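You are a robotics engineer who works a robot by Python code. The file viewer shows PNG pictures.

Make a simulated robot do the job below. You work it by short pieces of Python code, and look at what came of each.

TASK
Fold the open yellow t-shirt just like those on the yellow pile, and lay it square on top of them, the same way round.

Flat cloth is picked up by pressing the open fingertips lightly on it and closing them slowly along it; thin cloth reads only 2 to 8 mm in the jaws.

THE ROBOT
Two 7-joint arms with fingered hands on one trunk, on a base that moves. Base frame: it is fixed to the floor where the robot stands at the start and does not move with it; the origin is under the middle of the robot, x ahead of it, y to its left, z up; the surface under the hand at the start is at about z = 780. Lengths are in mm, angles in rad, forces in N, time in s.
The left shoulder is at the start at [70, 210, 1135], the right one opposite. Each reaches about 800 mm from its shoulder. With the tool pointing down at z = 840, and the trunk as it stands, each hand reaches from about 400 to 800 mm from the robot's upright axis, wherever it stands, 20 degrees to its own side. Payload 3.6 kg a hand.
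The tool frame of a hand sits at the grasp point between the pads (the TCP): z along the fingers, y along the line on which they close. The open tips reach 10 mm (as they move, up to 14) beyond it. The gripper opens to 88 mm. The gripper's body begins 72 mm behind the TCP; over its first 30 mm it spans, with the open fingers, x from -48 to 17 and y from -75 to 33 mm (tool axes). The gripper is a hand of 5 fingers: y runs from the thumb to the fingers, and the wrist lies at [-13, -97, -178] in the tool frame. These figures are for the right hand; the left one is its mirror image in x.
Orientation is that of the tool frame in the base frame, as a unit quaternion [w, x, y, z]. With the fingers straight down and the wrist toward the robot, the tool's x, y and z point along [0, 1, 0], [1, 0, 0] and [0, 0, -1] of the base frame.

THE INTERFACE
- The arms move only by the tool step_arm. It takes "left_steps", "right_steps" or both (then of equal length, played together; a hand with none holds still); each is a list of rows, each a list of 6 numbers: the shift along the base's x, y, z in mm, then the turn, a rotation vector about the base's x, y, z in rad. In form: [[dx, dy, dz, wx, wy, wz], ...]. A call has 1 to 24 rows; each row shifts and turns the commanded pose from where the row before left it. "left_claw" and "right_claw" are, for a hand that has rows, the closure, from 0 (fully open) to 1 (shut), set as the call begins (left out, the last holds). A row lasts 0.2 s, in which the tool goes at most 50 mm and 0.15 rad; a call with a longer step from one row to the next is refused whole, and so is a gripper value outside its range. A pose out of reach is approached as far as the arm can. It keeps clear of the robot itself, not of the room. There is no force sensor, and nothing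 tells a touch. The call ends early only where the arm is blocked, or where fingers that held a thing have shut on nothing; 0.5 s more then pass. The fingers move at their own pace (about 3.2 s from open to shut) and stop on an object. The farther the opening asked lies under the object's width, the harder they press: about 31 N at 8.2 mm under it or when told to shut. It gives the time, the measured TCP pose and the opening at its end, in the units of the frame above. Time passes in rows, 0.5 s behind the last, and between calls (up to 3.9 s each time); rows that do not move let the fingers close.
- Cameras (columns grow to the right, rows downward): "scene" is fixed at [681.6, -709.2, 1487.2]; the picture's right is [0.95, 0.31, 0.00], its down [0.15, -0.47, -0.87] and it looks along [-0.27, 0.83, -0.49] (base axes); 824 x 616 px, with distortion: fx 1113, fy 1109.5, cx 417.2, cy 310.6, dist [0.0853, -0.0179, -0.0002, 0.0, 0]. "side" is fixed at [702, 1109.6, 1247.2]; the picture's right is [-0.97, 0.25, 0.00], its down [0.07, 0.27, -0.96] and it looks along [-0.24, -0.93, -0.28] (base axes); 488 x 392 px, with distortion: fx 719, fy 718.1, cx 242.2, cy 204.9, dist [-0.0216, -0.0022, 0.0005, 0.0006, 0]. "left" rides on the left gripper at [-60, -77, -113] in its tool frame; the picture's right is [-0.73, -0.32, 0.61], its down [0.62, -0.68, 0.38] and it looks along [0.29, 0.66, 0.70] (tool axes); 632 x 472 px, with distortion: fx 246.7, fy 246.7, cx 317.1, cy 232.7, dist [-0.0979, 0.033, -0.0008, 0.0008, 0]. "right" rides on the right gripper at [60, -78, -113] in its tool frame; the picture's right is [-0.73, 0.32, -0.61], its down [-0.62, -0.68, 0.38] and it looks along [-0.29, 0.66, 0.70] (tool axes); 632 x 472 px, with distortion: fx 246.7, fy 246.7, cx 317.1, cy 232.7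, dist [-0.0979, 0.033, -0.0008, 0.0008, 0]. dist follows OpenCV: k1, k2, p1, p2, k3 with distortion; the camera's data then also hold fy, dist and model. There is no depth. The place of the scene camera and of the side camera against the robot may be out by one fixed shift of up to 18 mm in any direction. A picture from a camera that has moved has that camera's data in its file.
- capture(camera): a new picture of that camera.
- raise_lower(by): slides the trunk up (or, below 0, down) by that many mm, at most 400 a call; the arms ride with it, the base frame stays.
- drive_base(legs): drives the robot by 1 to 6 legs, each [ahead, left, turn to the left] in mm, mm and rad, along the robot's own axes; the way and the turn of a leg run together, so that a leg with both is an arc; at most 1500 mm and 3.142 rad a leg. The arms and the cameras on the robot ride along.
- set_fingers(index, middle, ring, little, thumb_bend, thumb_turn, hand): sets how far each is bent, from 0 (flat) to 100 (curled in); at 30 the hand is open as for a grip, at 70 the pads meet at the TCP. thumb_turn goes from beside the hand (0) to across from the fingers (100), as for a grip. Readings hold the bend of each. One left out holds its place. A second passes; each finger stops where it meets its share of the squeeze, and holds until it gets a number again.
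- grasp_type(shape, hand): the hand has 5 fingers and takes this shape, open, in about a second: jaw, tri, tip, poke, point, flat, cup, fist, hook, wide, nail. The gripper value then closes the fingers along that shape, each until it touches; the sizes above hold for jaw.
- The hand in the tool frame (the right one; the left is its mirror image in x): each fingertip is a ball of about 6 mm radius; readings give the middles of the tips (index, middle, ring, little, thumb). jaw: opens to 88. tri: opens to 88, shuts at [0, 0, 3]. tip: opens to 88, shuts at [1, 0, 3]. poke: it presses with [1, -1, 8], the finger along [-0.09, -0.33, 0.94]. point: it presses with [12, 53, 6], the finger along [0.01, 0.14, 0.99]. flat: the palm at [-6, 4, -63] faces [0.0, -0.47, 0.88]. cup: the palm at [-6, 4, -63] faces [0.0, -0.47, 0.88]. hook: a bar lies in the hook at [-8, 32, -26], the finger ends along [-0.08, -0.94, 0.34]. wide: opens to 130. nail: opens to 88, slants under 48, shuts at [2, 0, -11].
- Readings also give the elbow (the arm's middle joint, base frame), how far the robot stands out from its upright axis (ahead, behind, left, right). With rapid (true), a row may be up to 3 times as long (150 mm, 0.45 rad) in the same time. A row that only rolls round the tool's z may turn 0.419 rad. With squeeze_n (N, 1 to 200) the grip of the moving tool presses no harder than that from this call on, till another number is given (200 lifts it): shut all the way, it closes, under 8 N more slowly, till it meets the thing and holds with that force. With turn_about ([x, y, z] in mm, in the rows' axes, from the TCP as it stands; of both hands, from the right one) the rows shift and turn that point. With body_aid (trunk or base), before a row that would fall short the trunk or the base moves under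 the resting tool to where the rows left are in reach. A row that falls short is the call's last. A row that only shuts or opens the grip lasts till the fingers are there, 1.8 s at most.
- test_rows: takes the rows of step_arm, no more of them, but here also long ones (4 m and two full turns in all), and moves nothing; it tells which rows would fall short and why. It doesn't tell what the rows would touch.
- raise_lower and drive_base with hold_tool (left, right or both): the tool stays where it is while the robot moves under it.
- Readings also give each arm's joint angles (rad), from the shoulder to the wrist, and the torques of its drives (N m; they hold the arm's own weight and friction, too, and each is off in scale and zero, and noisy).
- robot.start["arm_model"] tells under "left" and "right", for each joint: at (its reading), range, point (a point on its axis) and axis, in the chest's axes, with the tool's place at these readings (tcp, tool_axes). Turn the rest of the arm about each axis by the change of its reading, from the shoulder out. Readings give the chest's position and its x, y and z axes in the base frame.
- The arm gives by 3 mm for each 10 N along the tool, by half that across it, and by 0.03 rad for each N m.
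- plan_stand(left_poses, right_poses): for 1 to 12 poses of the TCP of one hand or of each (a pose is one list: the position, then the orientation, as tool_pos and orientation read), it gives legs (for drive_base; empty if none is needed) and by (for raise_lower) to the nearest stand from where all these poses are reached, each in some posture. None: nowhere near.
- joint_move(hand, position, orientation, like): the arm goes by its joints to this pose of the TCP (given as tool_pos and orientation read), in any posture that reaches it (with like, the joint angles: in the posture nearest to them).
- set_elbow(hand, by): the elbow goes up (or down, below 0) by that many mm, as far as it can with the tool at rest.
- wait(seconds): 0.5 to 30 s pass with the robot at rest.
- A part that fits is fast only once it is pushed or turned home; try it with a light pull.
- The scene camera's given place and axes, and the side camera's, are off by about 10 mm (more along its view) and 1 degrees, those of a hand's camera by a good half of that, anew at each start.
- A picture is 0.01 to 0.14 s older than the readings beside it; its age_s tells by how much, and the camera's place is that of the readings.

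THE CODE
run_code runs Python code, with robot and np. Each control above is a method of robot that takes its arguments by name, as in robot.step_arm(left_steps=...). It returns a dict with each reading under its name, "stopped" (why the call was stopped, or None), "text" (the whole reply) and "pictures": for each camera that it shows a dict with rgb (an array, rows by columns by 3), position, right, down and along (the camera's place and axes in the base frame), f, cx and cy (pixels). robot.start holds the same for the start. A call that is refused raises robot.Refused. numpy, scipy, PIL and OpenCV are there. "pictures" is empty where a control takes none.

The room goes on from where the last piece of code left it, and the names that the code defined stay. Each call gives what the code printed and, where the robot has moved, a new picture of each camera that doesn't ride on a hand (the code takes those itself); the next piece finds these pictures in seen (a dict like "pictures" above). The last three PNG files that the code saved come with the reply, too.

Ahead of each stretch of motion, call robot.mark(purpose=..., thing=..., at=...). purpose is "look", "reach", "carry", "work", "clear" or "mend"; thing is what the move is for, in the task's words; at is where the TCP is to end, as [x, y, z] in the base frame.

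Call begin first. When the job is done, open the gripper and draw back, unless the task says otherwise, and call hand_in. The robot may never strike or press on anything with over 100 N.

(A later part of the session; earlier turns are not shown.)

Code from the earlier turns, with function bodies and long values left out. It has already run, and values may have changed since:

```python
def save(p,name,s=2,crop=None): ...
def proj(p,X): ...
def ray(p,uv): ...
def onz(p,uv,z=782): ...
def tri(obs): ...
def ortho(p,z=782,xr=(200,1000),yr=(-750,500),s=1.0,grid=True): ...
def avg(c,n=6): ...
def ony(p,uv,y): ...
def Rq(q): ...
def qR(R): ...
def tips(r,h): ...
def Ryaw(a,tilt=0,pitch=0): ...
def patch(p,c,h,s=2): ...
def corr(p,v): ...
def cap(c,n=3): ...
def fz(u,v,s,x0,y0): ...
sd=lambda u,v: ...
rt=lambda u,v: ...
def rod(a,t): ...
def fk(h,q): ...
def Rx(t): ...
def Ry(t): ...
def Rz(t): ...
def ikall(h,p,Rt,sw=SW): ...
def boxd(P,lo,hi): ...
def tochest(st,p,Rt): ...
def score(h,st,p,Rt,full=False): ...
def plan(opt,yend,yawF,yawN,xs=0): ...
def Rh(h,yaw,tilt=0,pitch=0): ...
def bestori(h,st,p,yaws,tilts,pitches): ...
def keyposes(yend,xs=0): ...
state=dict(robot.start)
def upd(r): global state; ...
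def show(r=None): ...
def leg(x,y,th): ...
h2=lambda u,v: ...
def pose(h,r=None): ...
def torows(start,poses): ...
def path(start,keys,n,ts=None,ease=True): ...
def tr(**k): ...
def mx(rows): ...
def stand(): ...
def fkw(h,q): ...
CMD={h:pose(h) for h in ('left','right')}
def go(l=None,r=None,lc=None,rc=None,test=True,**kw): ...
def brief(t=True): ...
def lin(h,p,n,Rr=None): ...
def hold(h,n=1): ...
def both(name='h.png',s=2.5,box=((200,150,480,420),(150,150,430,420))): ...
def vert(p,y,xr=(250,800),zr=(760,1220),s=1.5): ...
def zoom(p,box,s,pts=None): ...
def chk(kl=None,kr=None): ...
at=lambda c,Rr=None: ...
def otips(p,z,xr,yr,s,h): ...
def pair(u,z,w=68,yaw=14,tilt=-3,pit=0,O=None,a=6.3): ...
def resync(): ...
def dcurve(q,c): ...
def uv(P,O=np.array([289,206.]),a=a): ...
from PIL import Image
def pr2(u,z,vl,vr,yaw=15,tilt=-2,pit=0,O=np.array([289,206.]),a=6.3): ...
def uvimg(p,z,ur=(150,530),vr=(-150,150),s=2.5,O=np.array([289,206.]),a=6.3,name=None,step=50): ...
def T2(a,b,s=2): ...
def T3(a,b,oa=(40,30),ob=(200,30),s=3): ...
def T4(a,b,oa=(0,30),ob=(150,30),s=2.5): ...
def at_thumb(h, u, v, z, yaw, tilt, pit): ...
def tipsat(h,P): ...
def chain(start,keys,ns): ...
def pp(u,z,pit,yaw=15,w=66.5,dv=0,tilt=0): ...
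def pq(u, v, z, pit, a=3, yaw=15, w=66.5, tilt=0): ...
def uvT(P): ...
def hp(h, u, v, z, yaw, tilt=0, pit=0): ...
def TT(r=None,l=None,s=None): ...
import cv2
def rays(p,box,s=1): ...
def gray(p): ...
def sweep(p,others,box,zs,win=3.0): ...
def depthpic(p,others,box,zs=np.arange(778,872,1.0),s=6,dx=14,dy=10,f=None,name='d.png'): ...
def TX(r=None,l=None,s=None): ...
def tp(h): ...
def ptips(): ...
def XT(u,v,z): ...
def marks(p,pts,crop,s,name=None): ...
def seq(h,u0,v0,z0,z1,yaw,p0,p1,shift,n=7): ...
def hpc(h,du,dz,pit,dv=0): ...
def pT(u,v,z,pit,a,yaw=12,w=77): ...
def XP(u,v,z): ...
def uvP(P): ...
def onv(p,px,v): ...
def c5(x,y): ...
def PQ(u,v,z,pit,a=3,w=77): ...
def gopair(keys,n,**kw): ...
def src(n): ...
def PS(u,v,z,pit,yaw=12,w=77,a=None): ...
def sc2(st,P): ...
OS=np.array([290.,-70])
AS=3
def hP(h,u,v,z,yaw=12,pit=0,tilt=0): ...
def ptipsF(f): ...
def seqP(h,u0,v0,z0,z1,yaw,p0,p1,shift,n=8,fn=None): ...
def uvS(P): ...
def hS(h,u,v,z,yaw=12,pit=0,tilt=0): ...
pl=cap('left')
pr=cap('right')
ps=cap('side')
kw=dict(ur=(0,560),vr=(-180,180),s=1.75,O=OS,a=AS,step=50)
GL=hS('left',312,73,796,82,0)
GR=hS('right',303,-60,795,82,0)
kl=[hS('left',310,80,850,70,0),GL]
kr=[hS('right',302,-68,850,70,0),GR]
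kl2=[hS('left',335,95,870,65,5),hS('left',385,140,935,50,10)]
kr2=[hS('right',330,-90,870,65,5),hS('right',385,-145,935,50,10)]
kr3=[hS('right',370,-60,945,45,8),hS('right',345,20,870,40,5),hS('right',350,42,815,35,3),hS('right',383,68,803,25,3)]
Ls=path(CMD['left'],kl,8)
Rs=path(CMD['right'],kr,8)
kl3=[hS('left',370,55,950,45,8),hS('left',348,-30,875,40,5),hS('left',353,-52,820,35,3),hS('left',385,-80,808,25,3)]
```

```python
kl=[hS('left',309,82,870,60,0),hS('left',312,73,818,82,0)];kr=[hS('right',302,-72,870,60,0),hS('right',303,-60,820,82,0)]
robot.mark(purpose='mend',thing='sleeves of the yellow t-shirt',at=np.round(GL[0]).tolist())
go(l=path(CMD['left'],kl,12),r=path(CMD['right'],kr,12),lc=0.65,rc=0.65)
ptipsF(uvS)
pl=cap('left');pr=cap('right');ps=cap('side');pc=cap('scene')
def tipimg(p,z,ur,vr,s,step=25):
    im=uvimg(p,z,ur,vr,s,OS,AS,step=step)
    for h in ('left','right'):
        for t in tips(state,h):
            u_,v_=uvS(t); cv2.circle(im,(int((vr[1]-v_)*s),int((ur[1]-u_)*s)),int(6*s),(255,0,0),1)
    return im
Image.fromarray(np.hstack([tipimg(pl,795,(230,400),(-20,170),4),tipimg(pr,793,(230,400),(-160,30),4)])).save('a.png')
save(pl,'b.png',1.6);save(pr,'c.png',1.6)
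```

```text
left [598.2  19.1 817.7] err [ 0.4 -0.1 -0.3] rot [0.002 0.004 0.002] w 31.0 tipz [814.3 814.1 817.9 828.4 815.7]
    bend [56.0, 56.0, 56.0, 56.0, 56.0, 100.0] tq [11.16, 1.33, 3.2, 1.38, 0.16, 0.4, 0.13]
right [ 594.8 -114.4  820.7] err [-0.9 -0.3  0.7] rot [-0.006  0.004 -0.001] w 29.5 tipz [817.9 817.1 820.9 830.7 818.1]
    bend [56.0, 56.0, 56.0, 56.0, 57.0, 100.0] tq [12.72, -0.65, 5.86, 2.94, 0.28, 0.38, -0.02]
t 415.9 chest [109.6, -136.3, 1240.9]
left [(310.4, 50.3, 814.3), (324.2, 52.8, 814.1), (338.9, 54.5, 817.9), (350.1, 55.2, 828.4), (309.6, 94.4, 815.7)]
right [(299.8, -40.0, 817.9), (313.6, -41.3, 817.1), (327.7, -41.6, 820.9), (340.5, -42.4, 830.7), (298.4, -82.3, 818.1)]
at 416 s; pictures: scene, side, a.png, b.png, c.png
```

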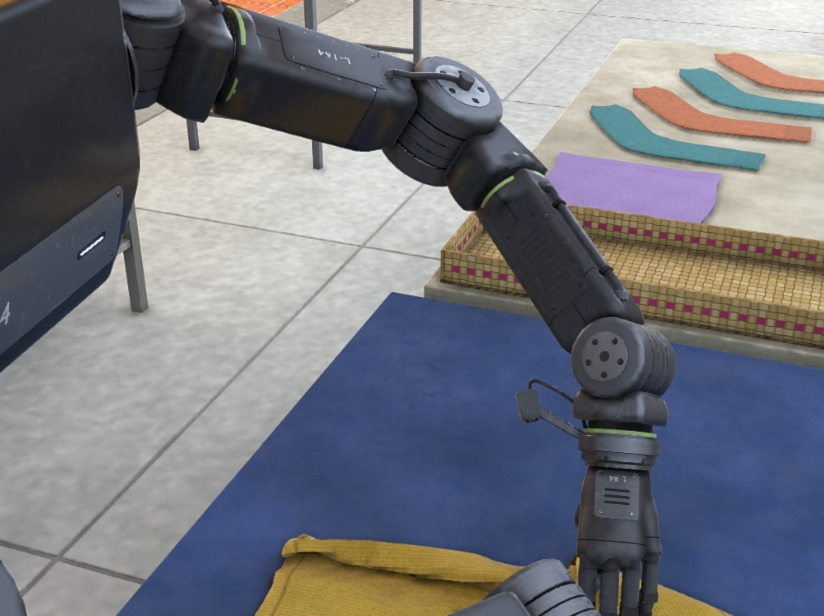

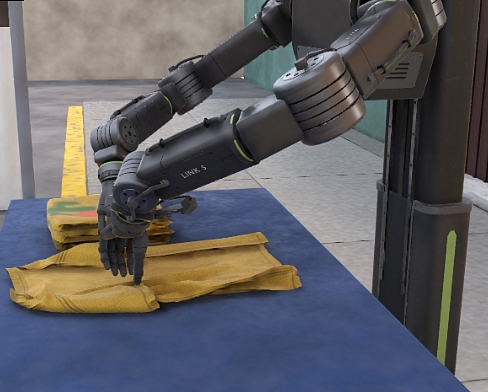

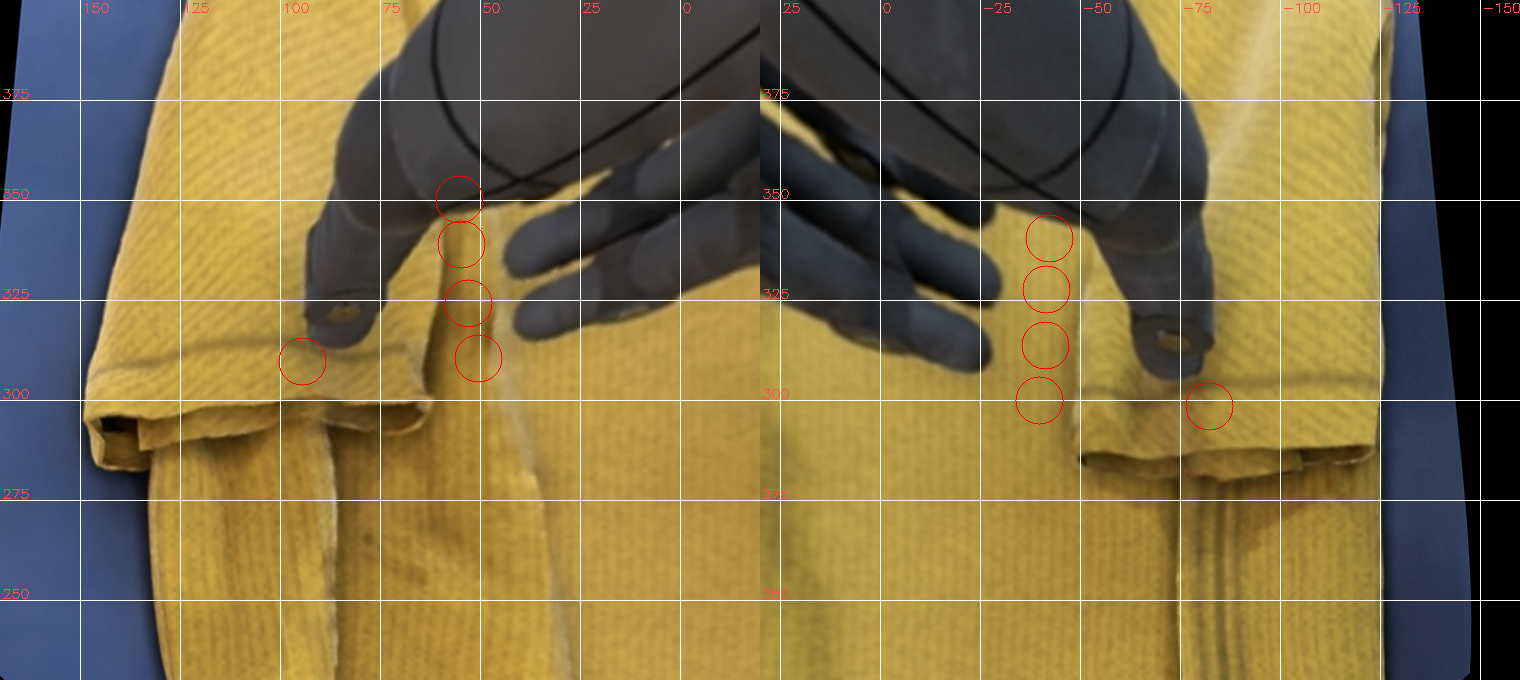

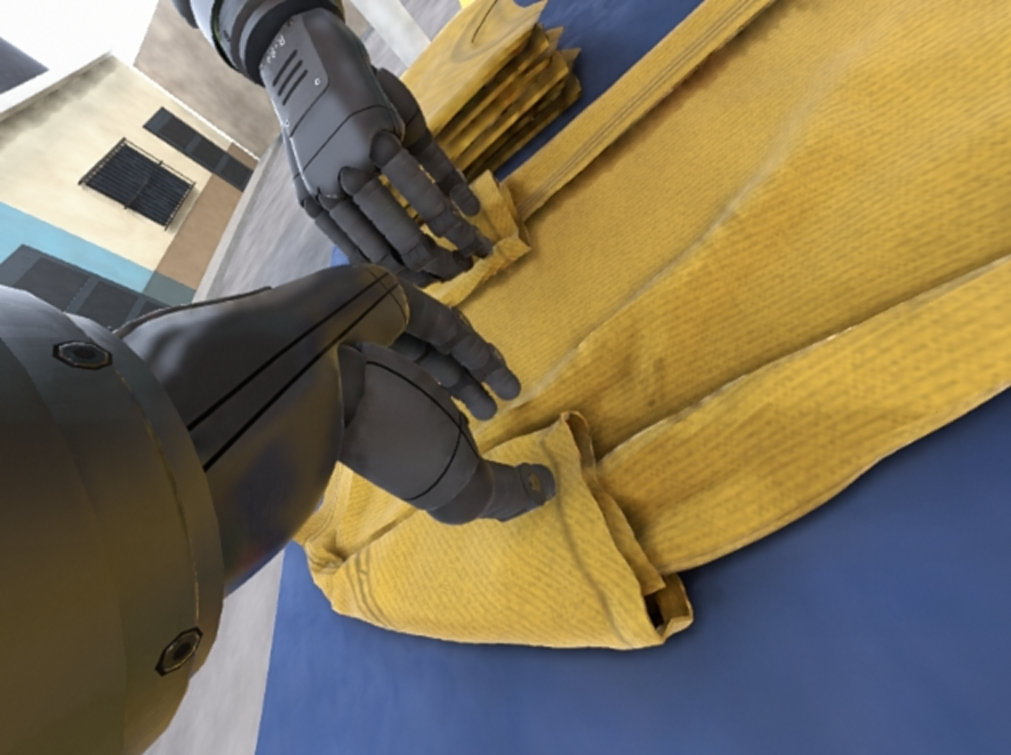

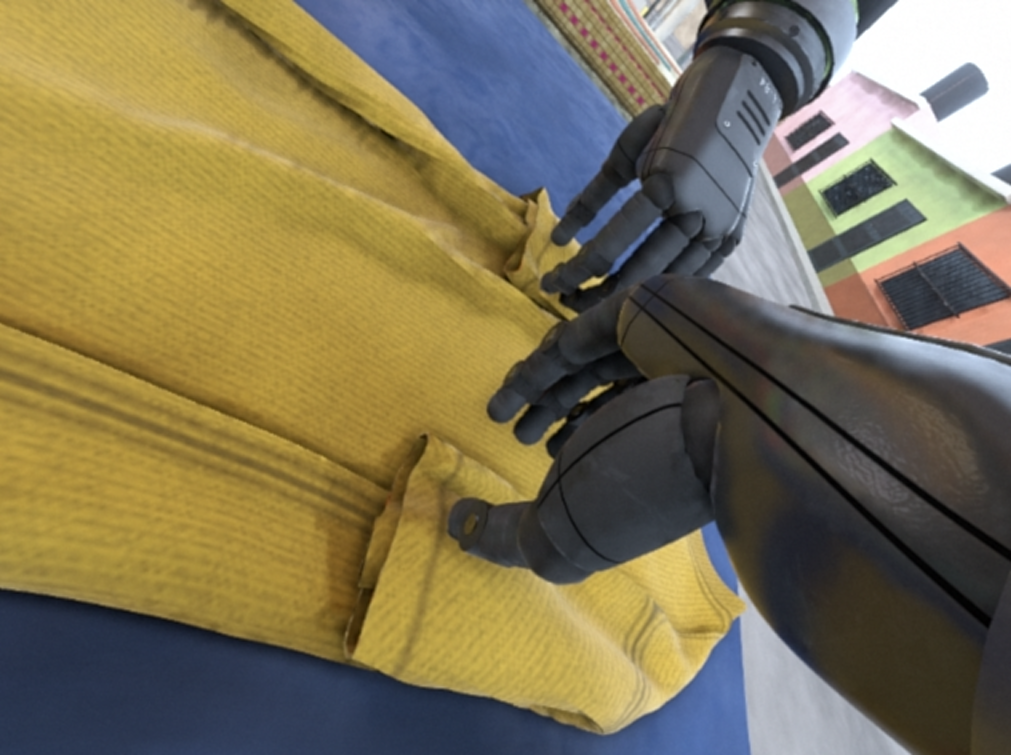

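```python
go(l=lin('left',hS('left',316,73.5,797,82,2)[0],4,hS('left',316,73.5,797,82,2)[1]),r=lin('right',hS('right',304,-59.5,794.5,82,1)[0],4,hS('right',304,-59.5,794.5,82,1)[1]))
ptipsF(uvS)
Ls=seqP('left',316,73.5,797,797,82,2,2,-11,n=5,fn=hS);Rs=seqP('right',304,-59.5,794.5,794.5,82,1,1,-10,n=5,fn=hS)
go(l=Ls,r=Rs,lc=1,rc=1)
ptipsF(uvS)
kl=[hS('left',316,86,815,80,2),hS('left',324,92,850,75,3)];kr=[hS('right',304,-72,815,80,2),hS('right',314,-80,850,75,3)]
go(l=path(CMD['left'],kl,6),r=path(CMD['right'],kr,6))
pl=cap('left');pr=cap('right')
save(pl,'a.png',2);save(pr,'b.png',2)
```

```text
left [602.3  19.8 796.7] err [ 0.6 -0.1 -0.3] rot [ 0.003 -0.002  0.   ] w 31.2 tipz [794.  793.9 797.8 808.4 793.9]
    bend [56.0, 56.0, 56.0, 56.0, 56.0, 100.0] tq [11.12, 1.57, 2.82, 0.92, 0.24, 0.21, 0.12]
right [ 595.7 -113.8  796.2] err [-1.  -0.3  1.7] rot [-0.007  0.005 -0.001] w 29.8 tipz [793.7 793.  796.7 806.6 793.3]
    bend [56.0, 56.0, 56.0, 56.0, 57.0, 100.0] tq [12.35, -0.25, 3.84, 2.81, 0.13, 0.18, -0.01]
t 417.2 chest [109.0, -136.3, 1240.9]
left [(314.5, 50.7, 794.0), (328.3, 53.2, 793.9), (343.0, 55.0, 797.8), (354.0, 56.0, 808.4), (313.8, 94.8, 793.9)]
right [(300.7, -39.4, 793.7), (314.5, -40.7, 793.0), (328.7, -41.1, 796.7), (341.4, -42.0, 806.6), (299.4, -81.7, 793.3)]
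left [600.5  30.3 797. ] err [ 0.9 -0.4  0. ] rot [ 0.003 -0.     0.   ] w 0.0 tipz [793.8 791.7 797.2 807.5 793.7]
    bend [70.0, 70.0, 72.0, 72.0, 70.0, 100.0] tq [10.47, 2.25, 2.72, 1.31, 0.21, 0.15, 0.09]
right [ 595.  -124.   795.6] err [-0.8 -0.5  1.1] rot [-0.007  0.005 -0.001] w 0.0 tipz [791.8 792.  796.  805.8 791.9]
    bend [67.0, 70.0, 72.0, 72.0, 32.0, 100.0] tq [12.29, 0.46, 4.87, 2.43, 0.06, 0.16, 0.0]
t 419.2 chest [109.3, -136.1, 1240.4]
left [(310.2, 81.5, 793.8), (322.7, 82.4, 791.7), (337.9, 87.4, 797.2), (351.3, 89.4, 807.5), (313.8, 91.9, 793.7)]
right [(295.1, -64.8, 791.8), (312.5, -68.7, 792.0), (325.3, -74.0, 796.0), (337.2, -74.6, 805.8), (301.0, -73.2, 791.9)]
left [609.8  38.5 849.9] err [ 1.1 -0.3 -0.1] rot [ 0.002  0.    -0.003] w 0.0 tipz [846.7 846.  850.1 860.4 847.8]
    bend [69.0, 72.0, 72.0, 72.0, 72.0, 100.0] tq [10.43, 2.08, 3.43, 1.13, 0.22, 0.43, 0.07]
right [ 606.5 -133.6  850.5] err [-1.3 -0.1  0.5] rot [-0.001  0.006  0.001] w 0.0 tipz [847.5 845.2 850.8 860.7 849.6]
    bend [71.0, 68.0, 72.0, 72.0, 70.0, 100.0] tq [12.66, 1.36, 5.99, 3.87, 0.19, 0.53, 0.0]
t 421.1 chest [109.6, -136.2, 1241.7]
at 422 s; pictures: scene, side, a.png, b.png
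```

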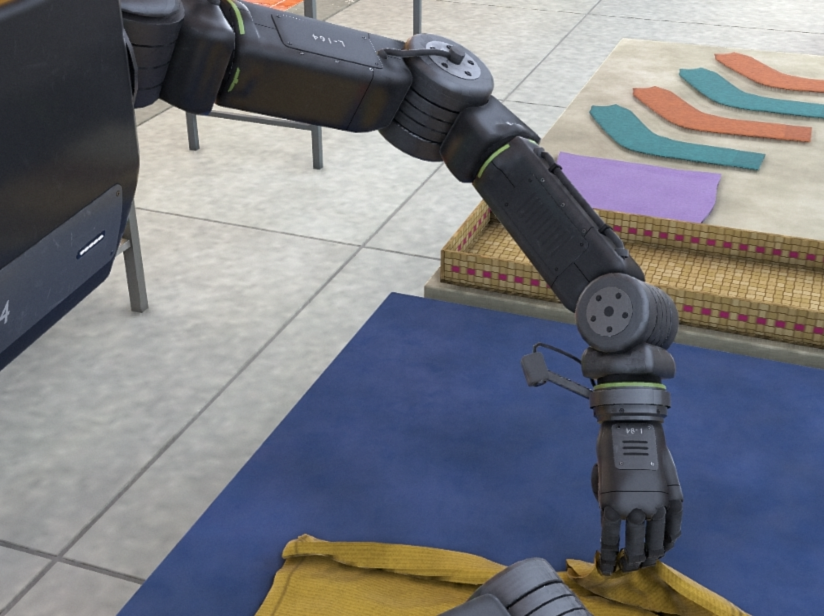

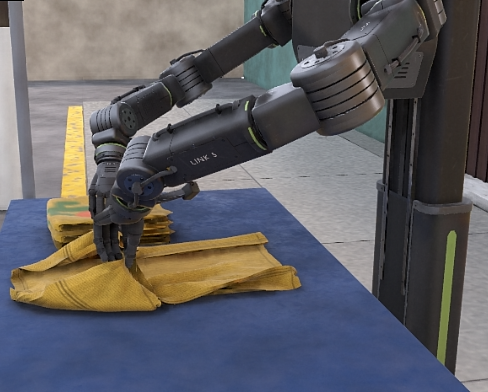

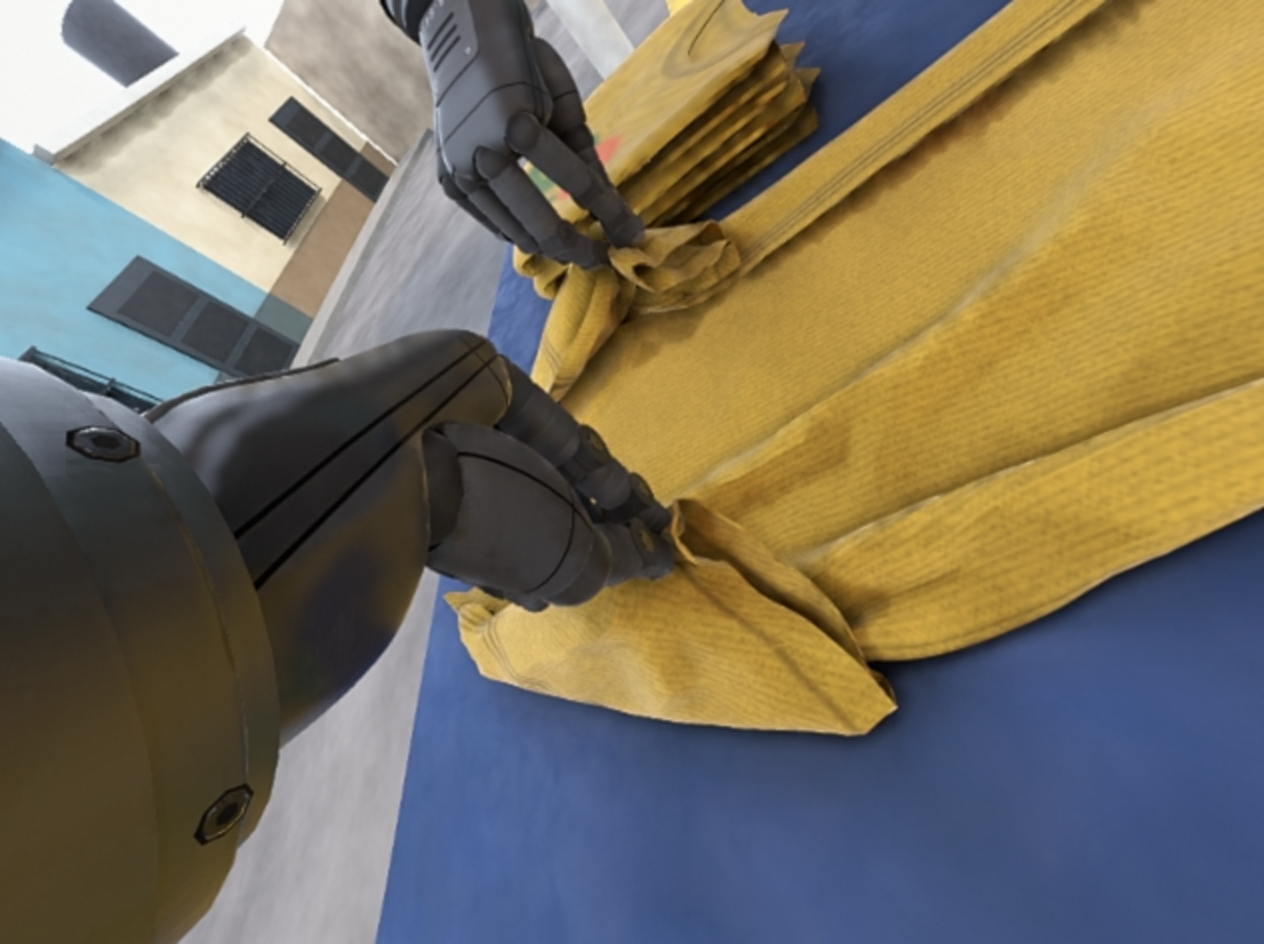

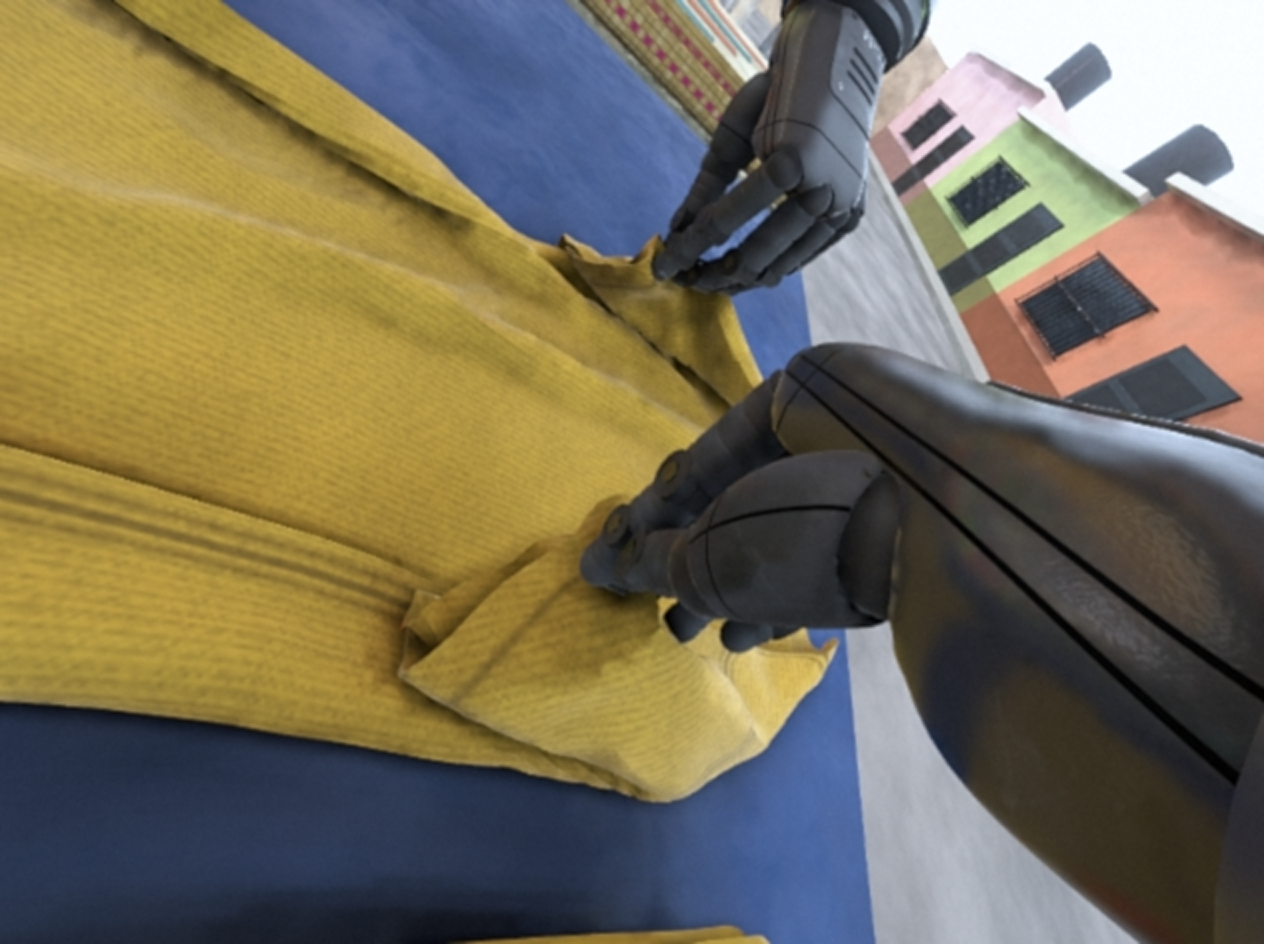

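```python
show()
```

```text
left [609.8, 38.5, 849.9] [0.025, 0.988, 0.155, 0.004] w 0.0 q [1.154, 0.817, -1.655, 1.494, 1.901, -0.642, -0.956] elbow [365.0, 291.0, 1146.0]
right [606.5, -133.6, 850.5] [0.0, 0.104, 0.994, 0.025] w 0.0 q [0.901, 0.541, -1.297, 1.52, 1.344, -0.815, -0.525] elbow [415.0, -466.0, 1076.0]
t 421.1 base [108.0, -137.2, 0.045] chest [109.6, -136.2, 1241.7]
at 422 s; pictures: none, as the robot has not moved
```

```python
ps=cap('scene');pd=cap('side')
save(ps,'a.png',2,(100,150,824,616)); save(pd,'b.png',3,(40,100,488,392))
pl=cap('left');pr=cap('right')
Image.fromarray(np.hstack([np.uint8(pl['rgb']),np.uint8(pr['rgb'])])).resize((1896,708),Image.BICUBIC).save('c.png')
```

```text
at 422 s; pictures: a.png, b.png, c.png
```

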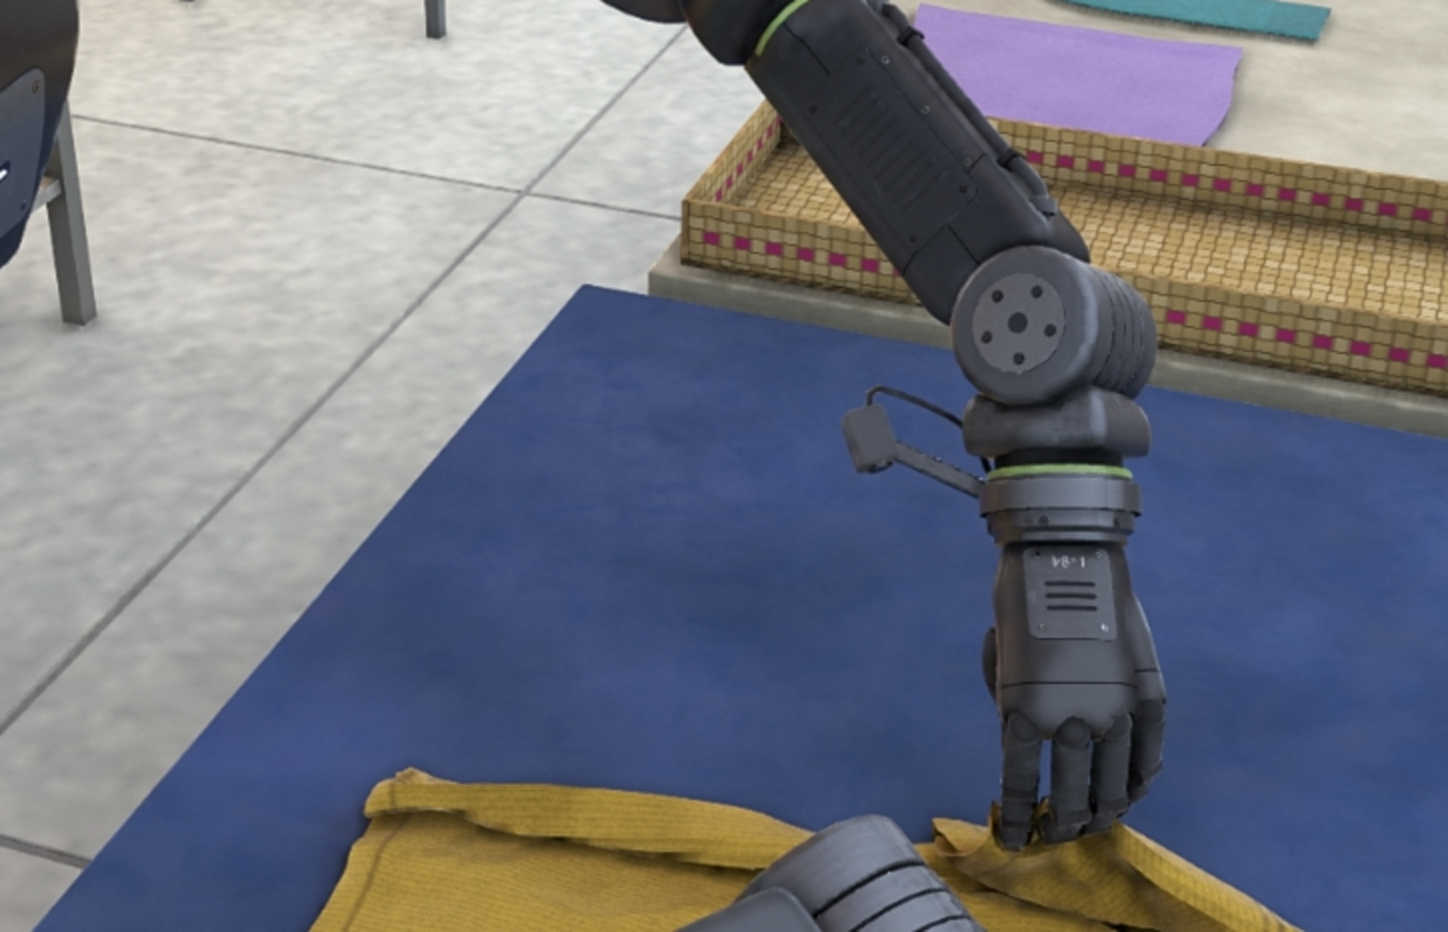

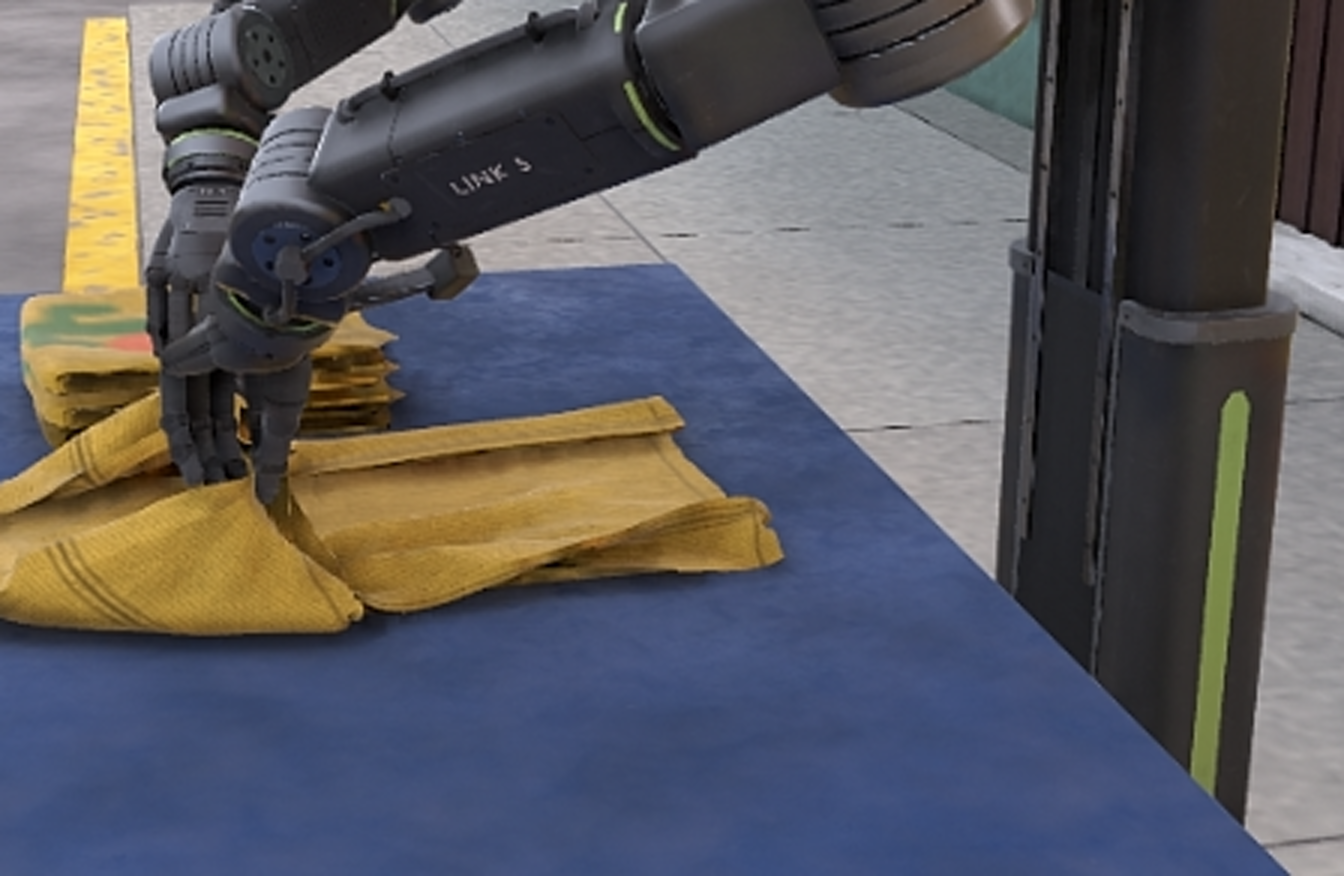

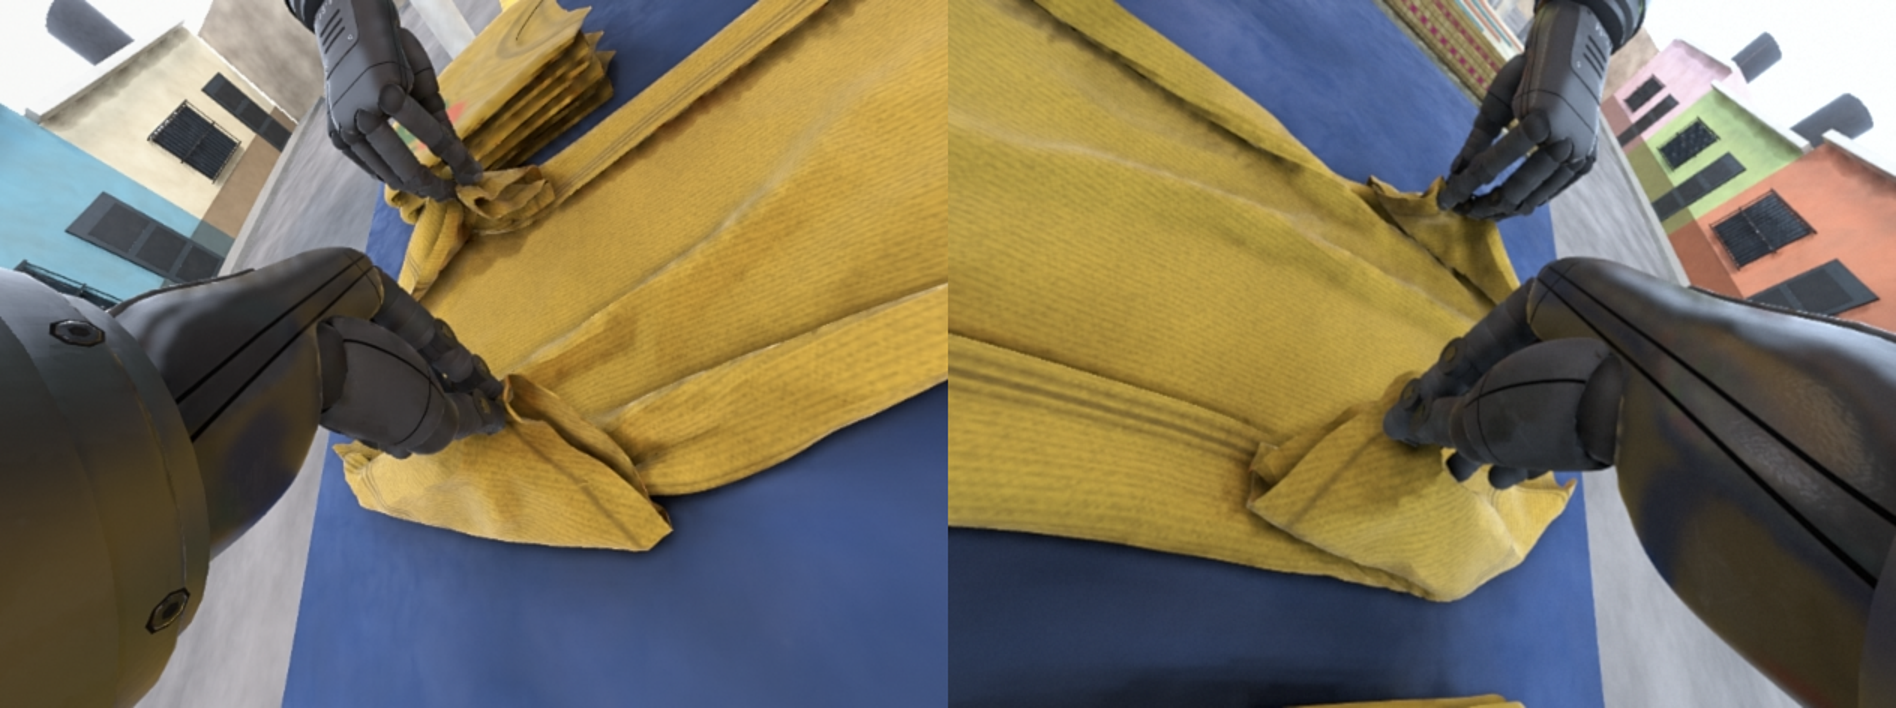

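```python
robot.mark(purpose='mend',thing='yellow t-shirt sleeves',at=list(map(float,hS('right',385,-145,935,50,10)[0])))
kl=path(CMD['left'],[hS('left',335,95,870,65,5),hS('left',385,140,935,50,10)],9)
kr=path(CMD['right'],[hS('right',330,-90,870,65,5),hS('right',385,-145,935,50,10)],9)
go(kl,kr)
ps=cap('scene');pd=cap('side')
save(ps,'a.png',2,(100,250,824,616)); save(pd,'b.png',3,(0,130,400,352))
pl=cap('left');pr=cap('right')
Image.fromarray(np.hstack([np.uint8(pl['rgb']),np.uint8(pr['rgb'])])).resize((1896,708),Image.BICUBIC).save('c.png')
```

```text
left [668.2  90.  934.3] err [ 1.1  0.  -0.7] rot [0.004 0.002 0.002] w 0.0 tipz [930.5 930.1 934.5 944.7 931.7]
    bend [69.0, 72.0, 72.0, 72.0, 73.0, 100.0] tq [10.84, 1.9, 3.62, 0.92, 0.04, 0.82, 0.12]
right [ 681.6 -195.2  935.7] err [-0.5 -0.5  0.7] rot [0.002 0.003 0.001] w 0.0 tipz [932.7 931.1 936.  945.9 934.5]
    bend [71.0, 68.0, 72.0, 72.0, 70.0, 100.0] tq [13.61, 2.2, 5.95, 3.15, -0.05, 0.68, 0.01]
t 424.2 chest [109.7, -136.4, 1241.6]
at 424 s; pictures: scene, side, a.png, b.png, c.png
```

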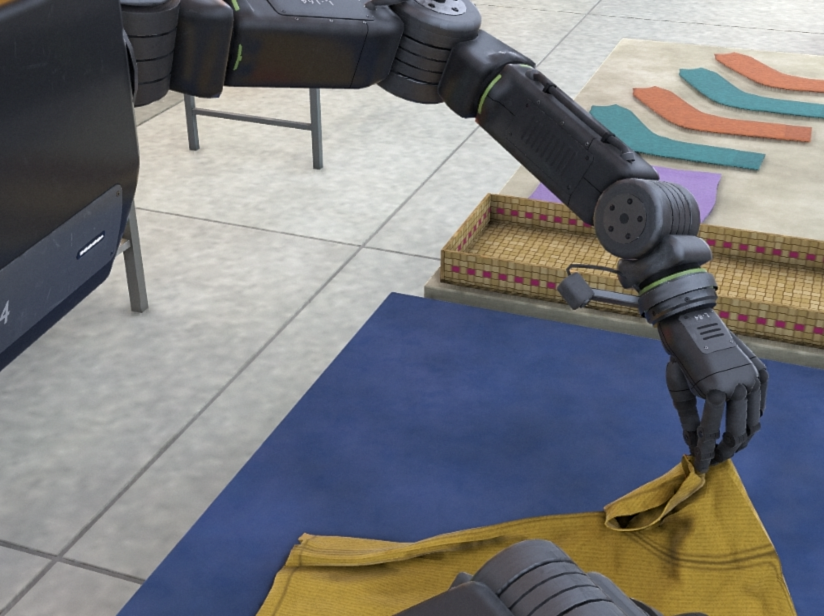

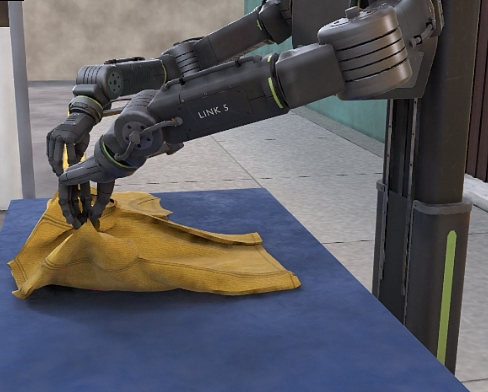

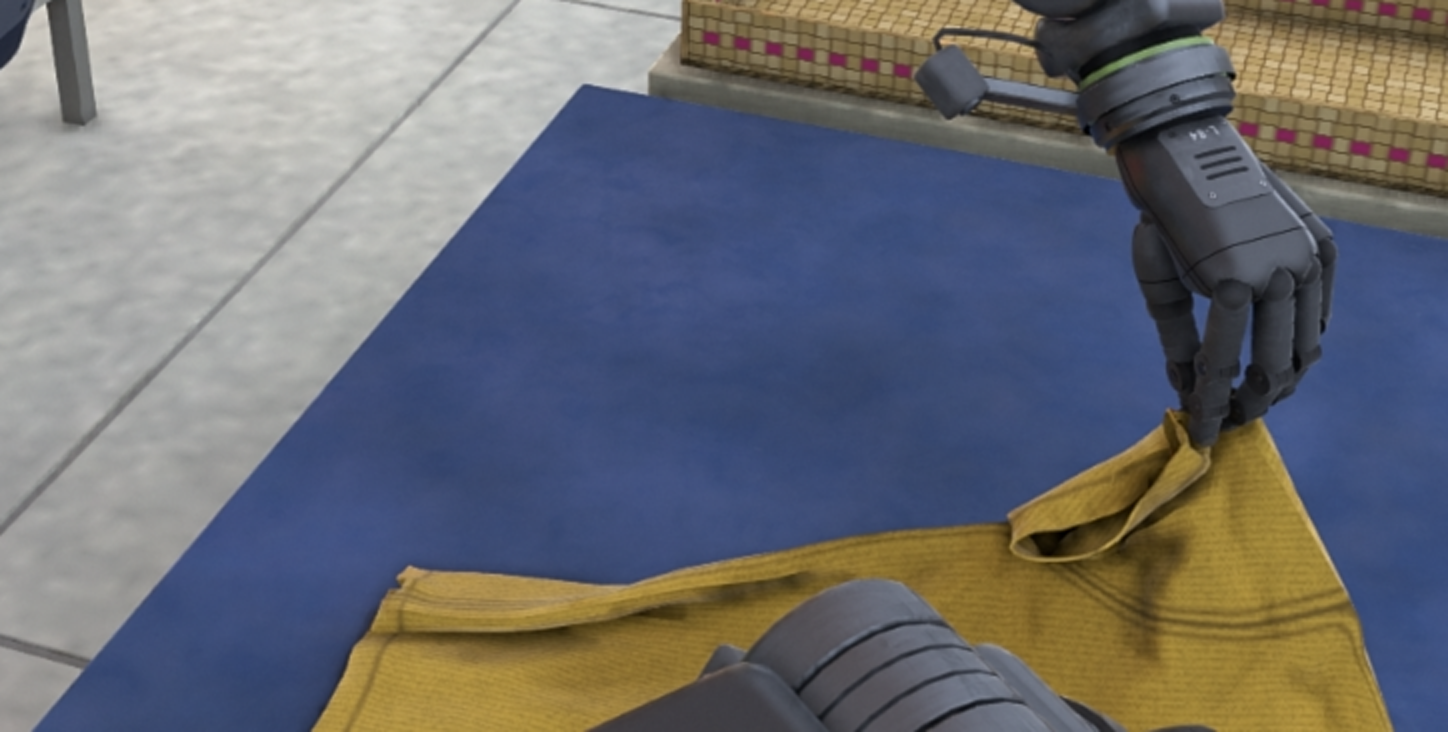

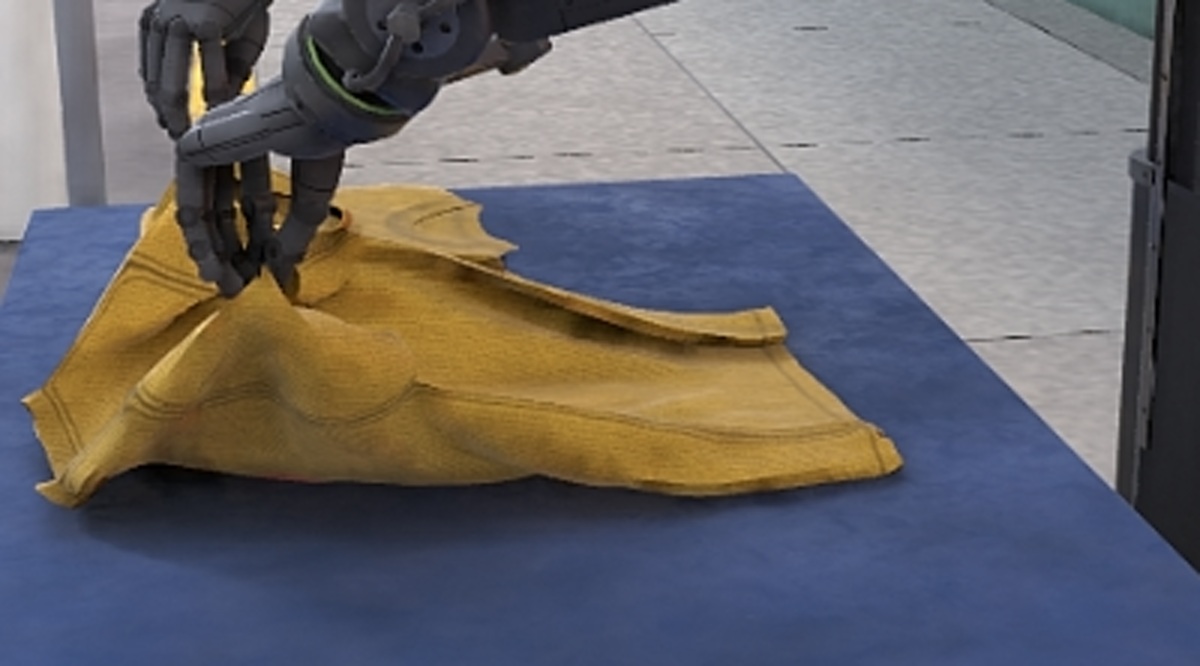

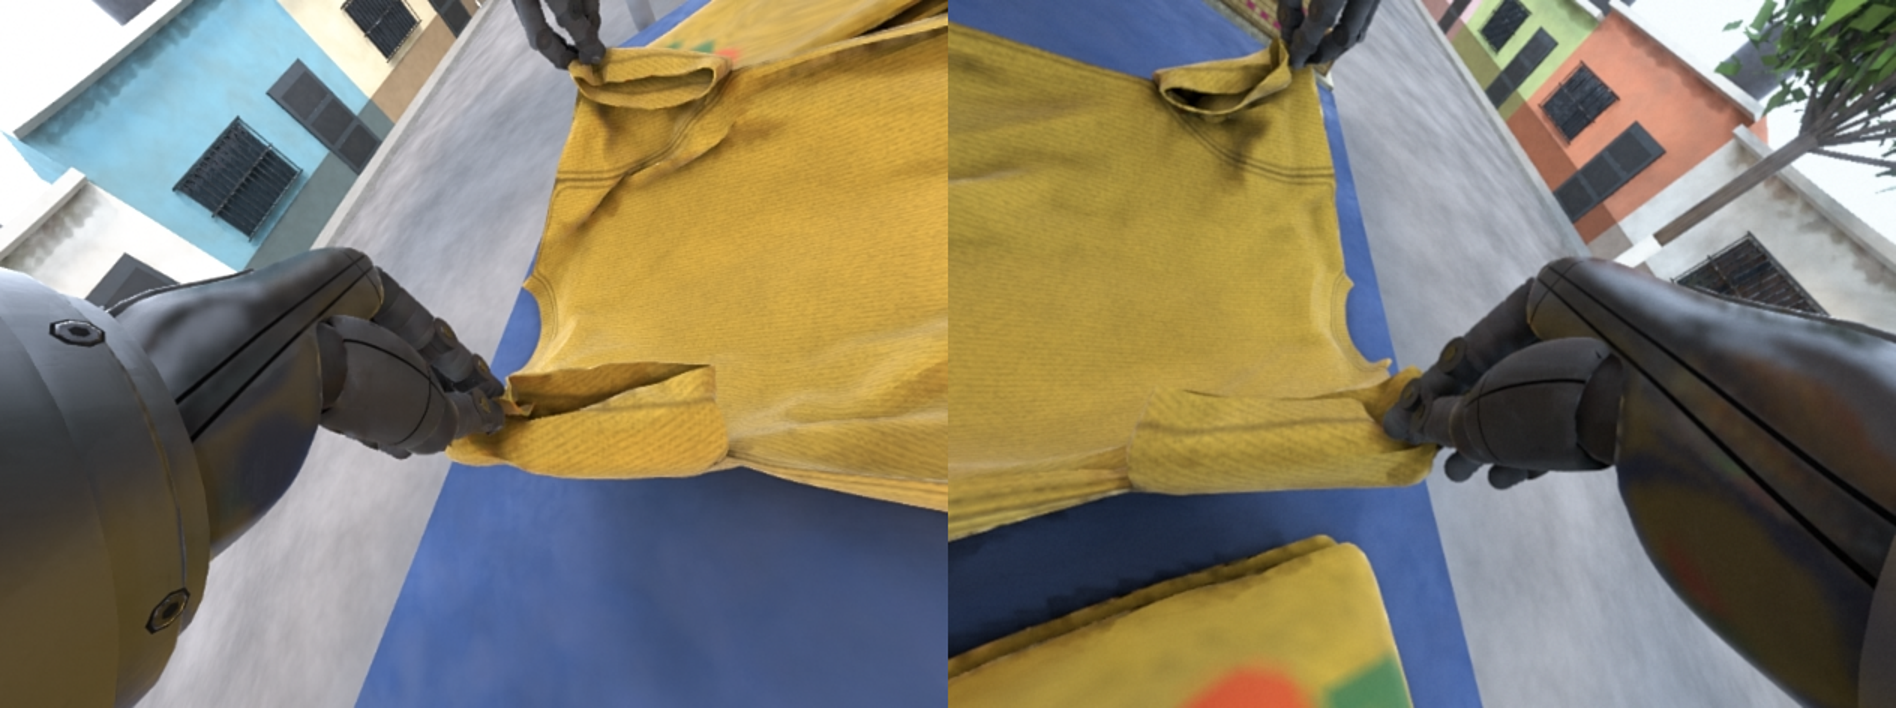

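```python
a=uvimg(pl,786,(20,540),(-200,200),1.8,OS,AS); b=uvimg(pr,786,(20,540),(-200,200),1.8,OS,AS)
Image.fromarray(np.hstack([a,b])).save('a.png')
```

```text
at 424 s; pictures: a.png
```

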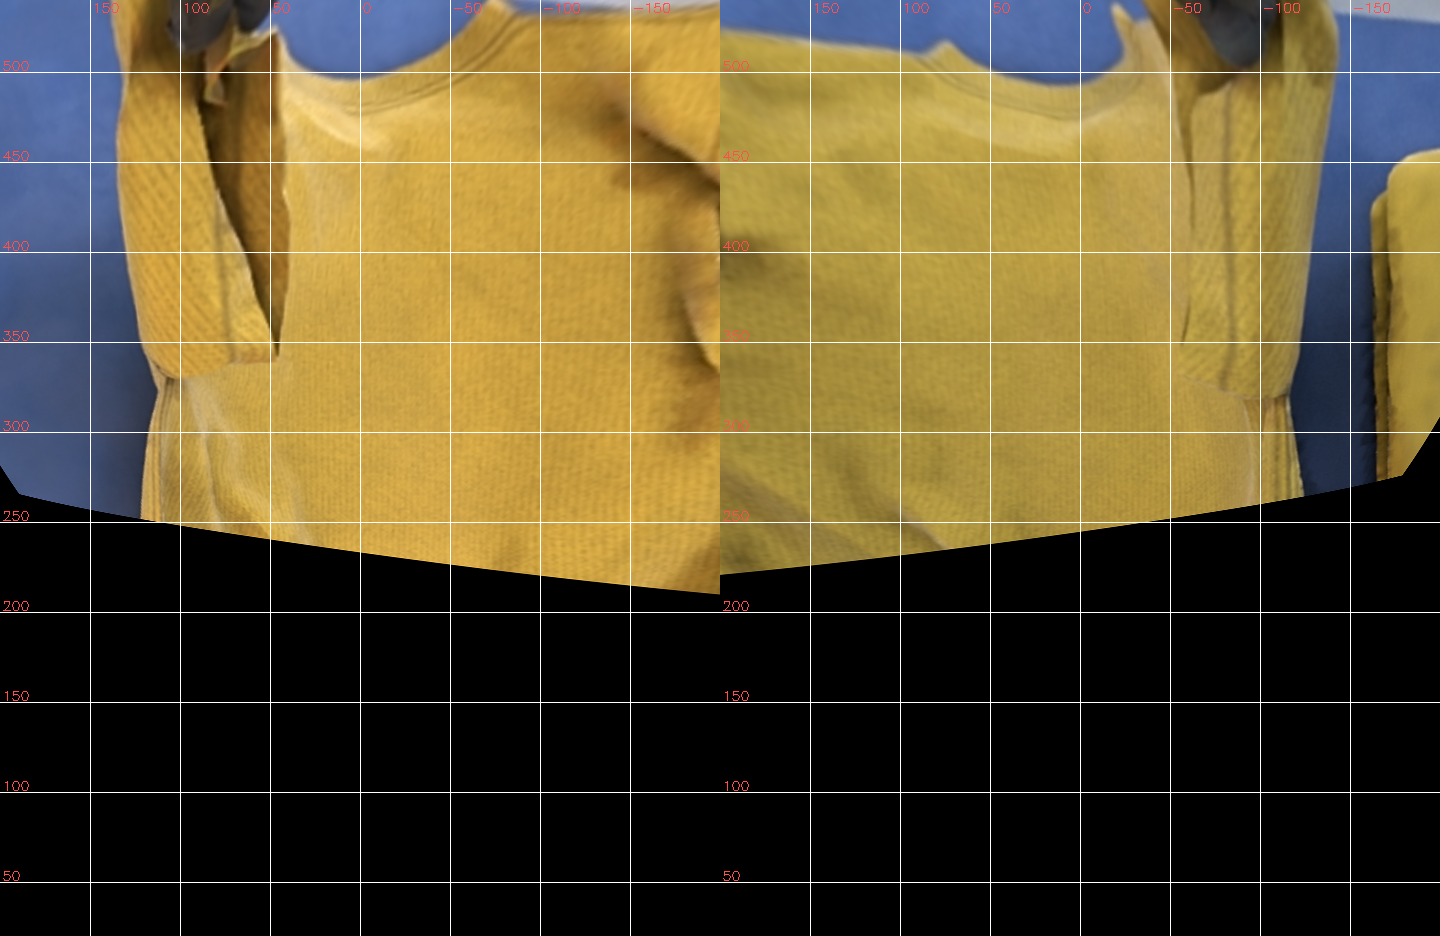

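```python
save(pl,'a.png',5,(320,20,520,330)); save(pr,'b.png',5,(100,20,330,340))
Z,Q,P=depthpic(pl,[pr],(340,40,632,330),zs=np.arange(778,940,1.5),s=4,dx=22,dy=18,f=uvS,name='c.png')
```

```text
at 424 s; pictures: a.png, b.png, c.png
```

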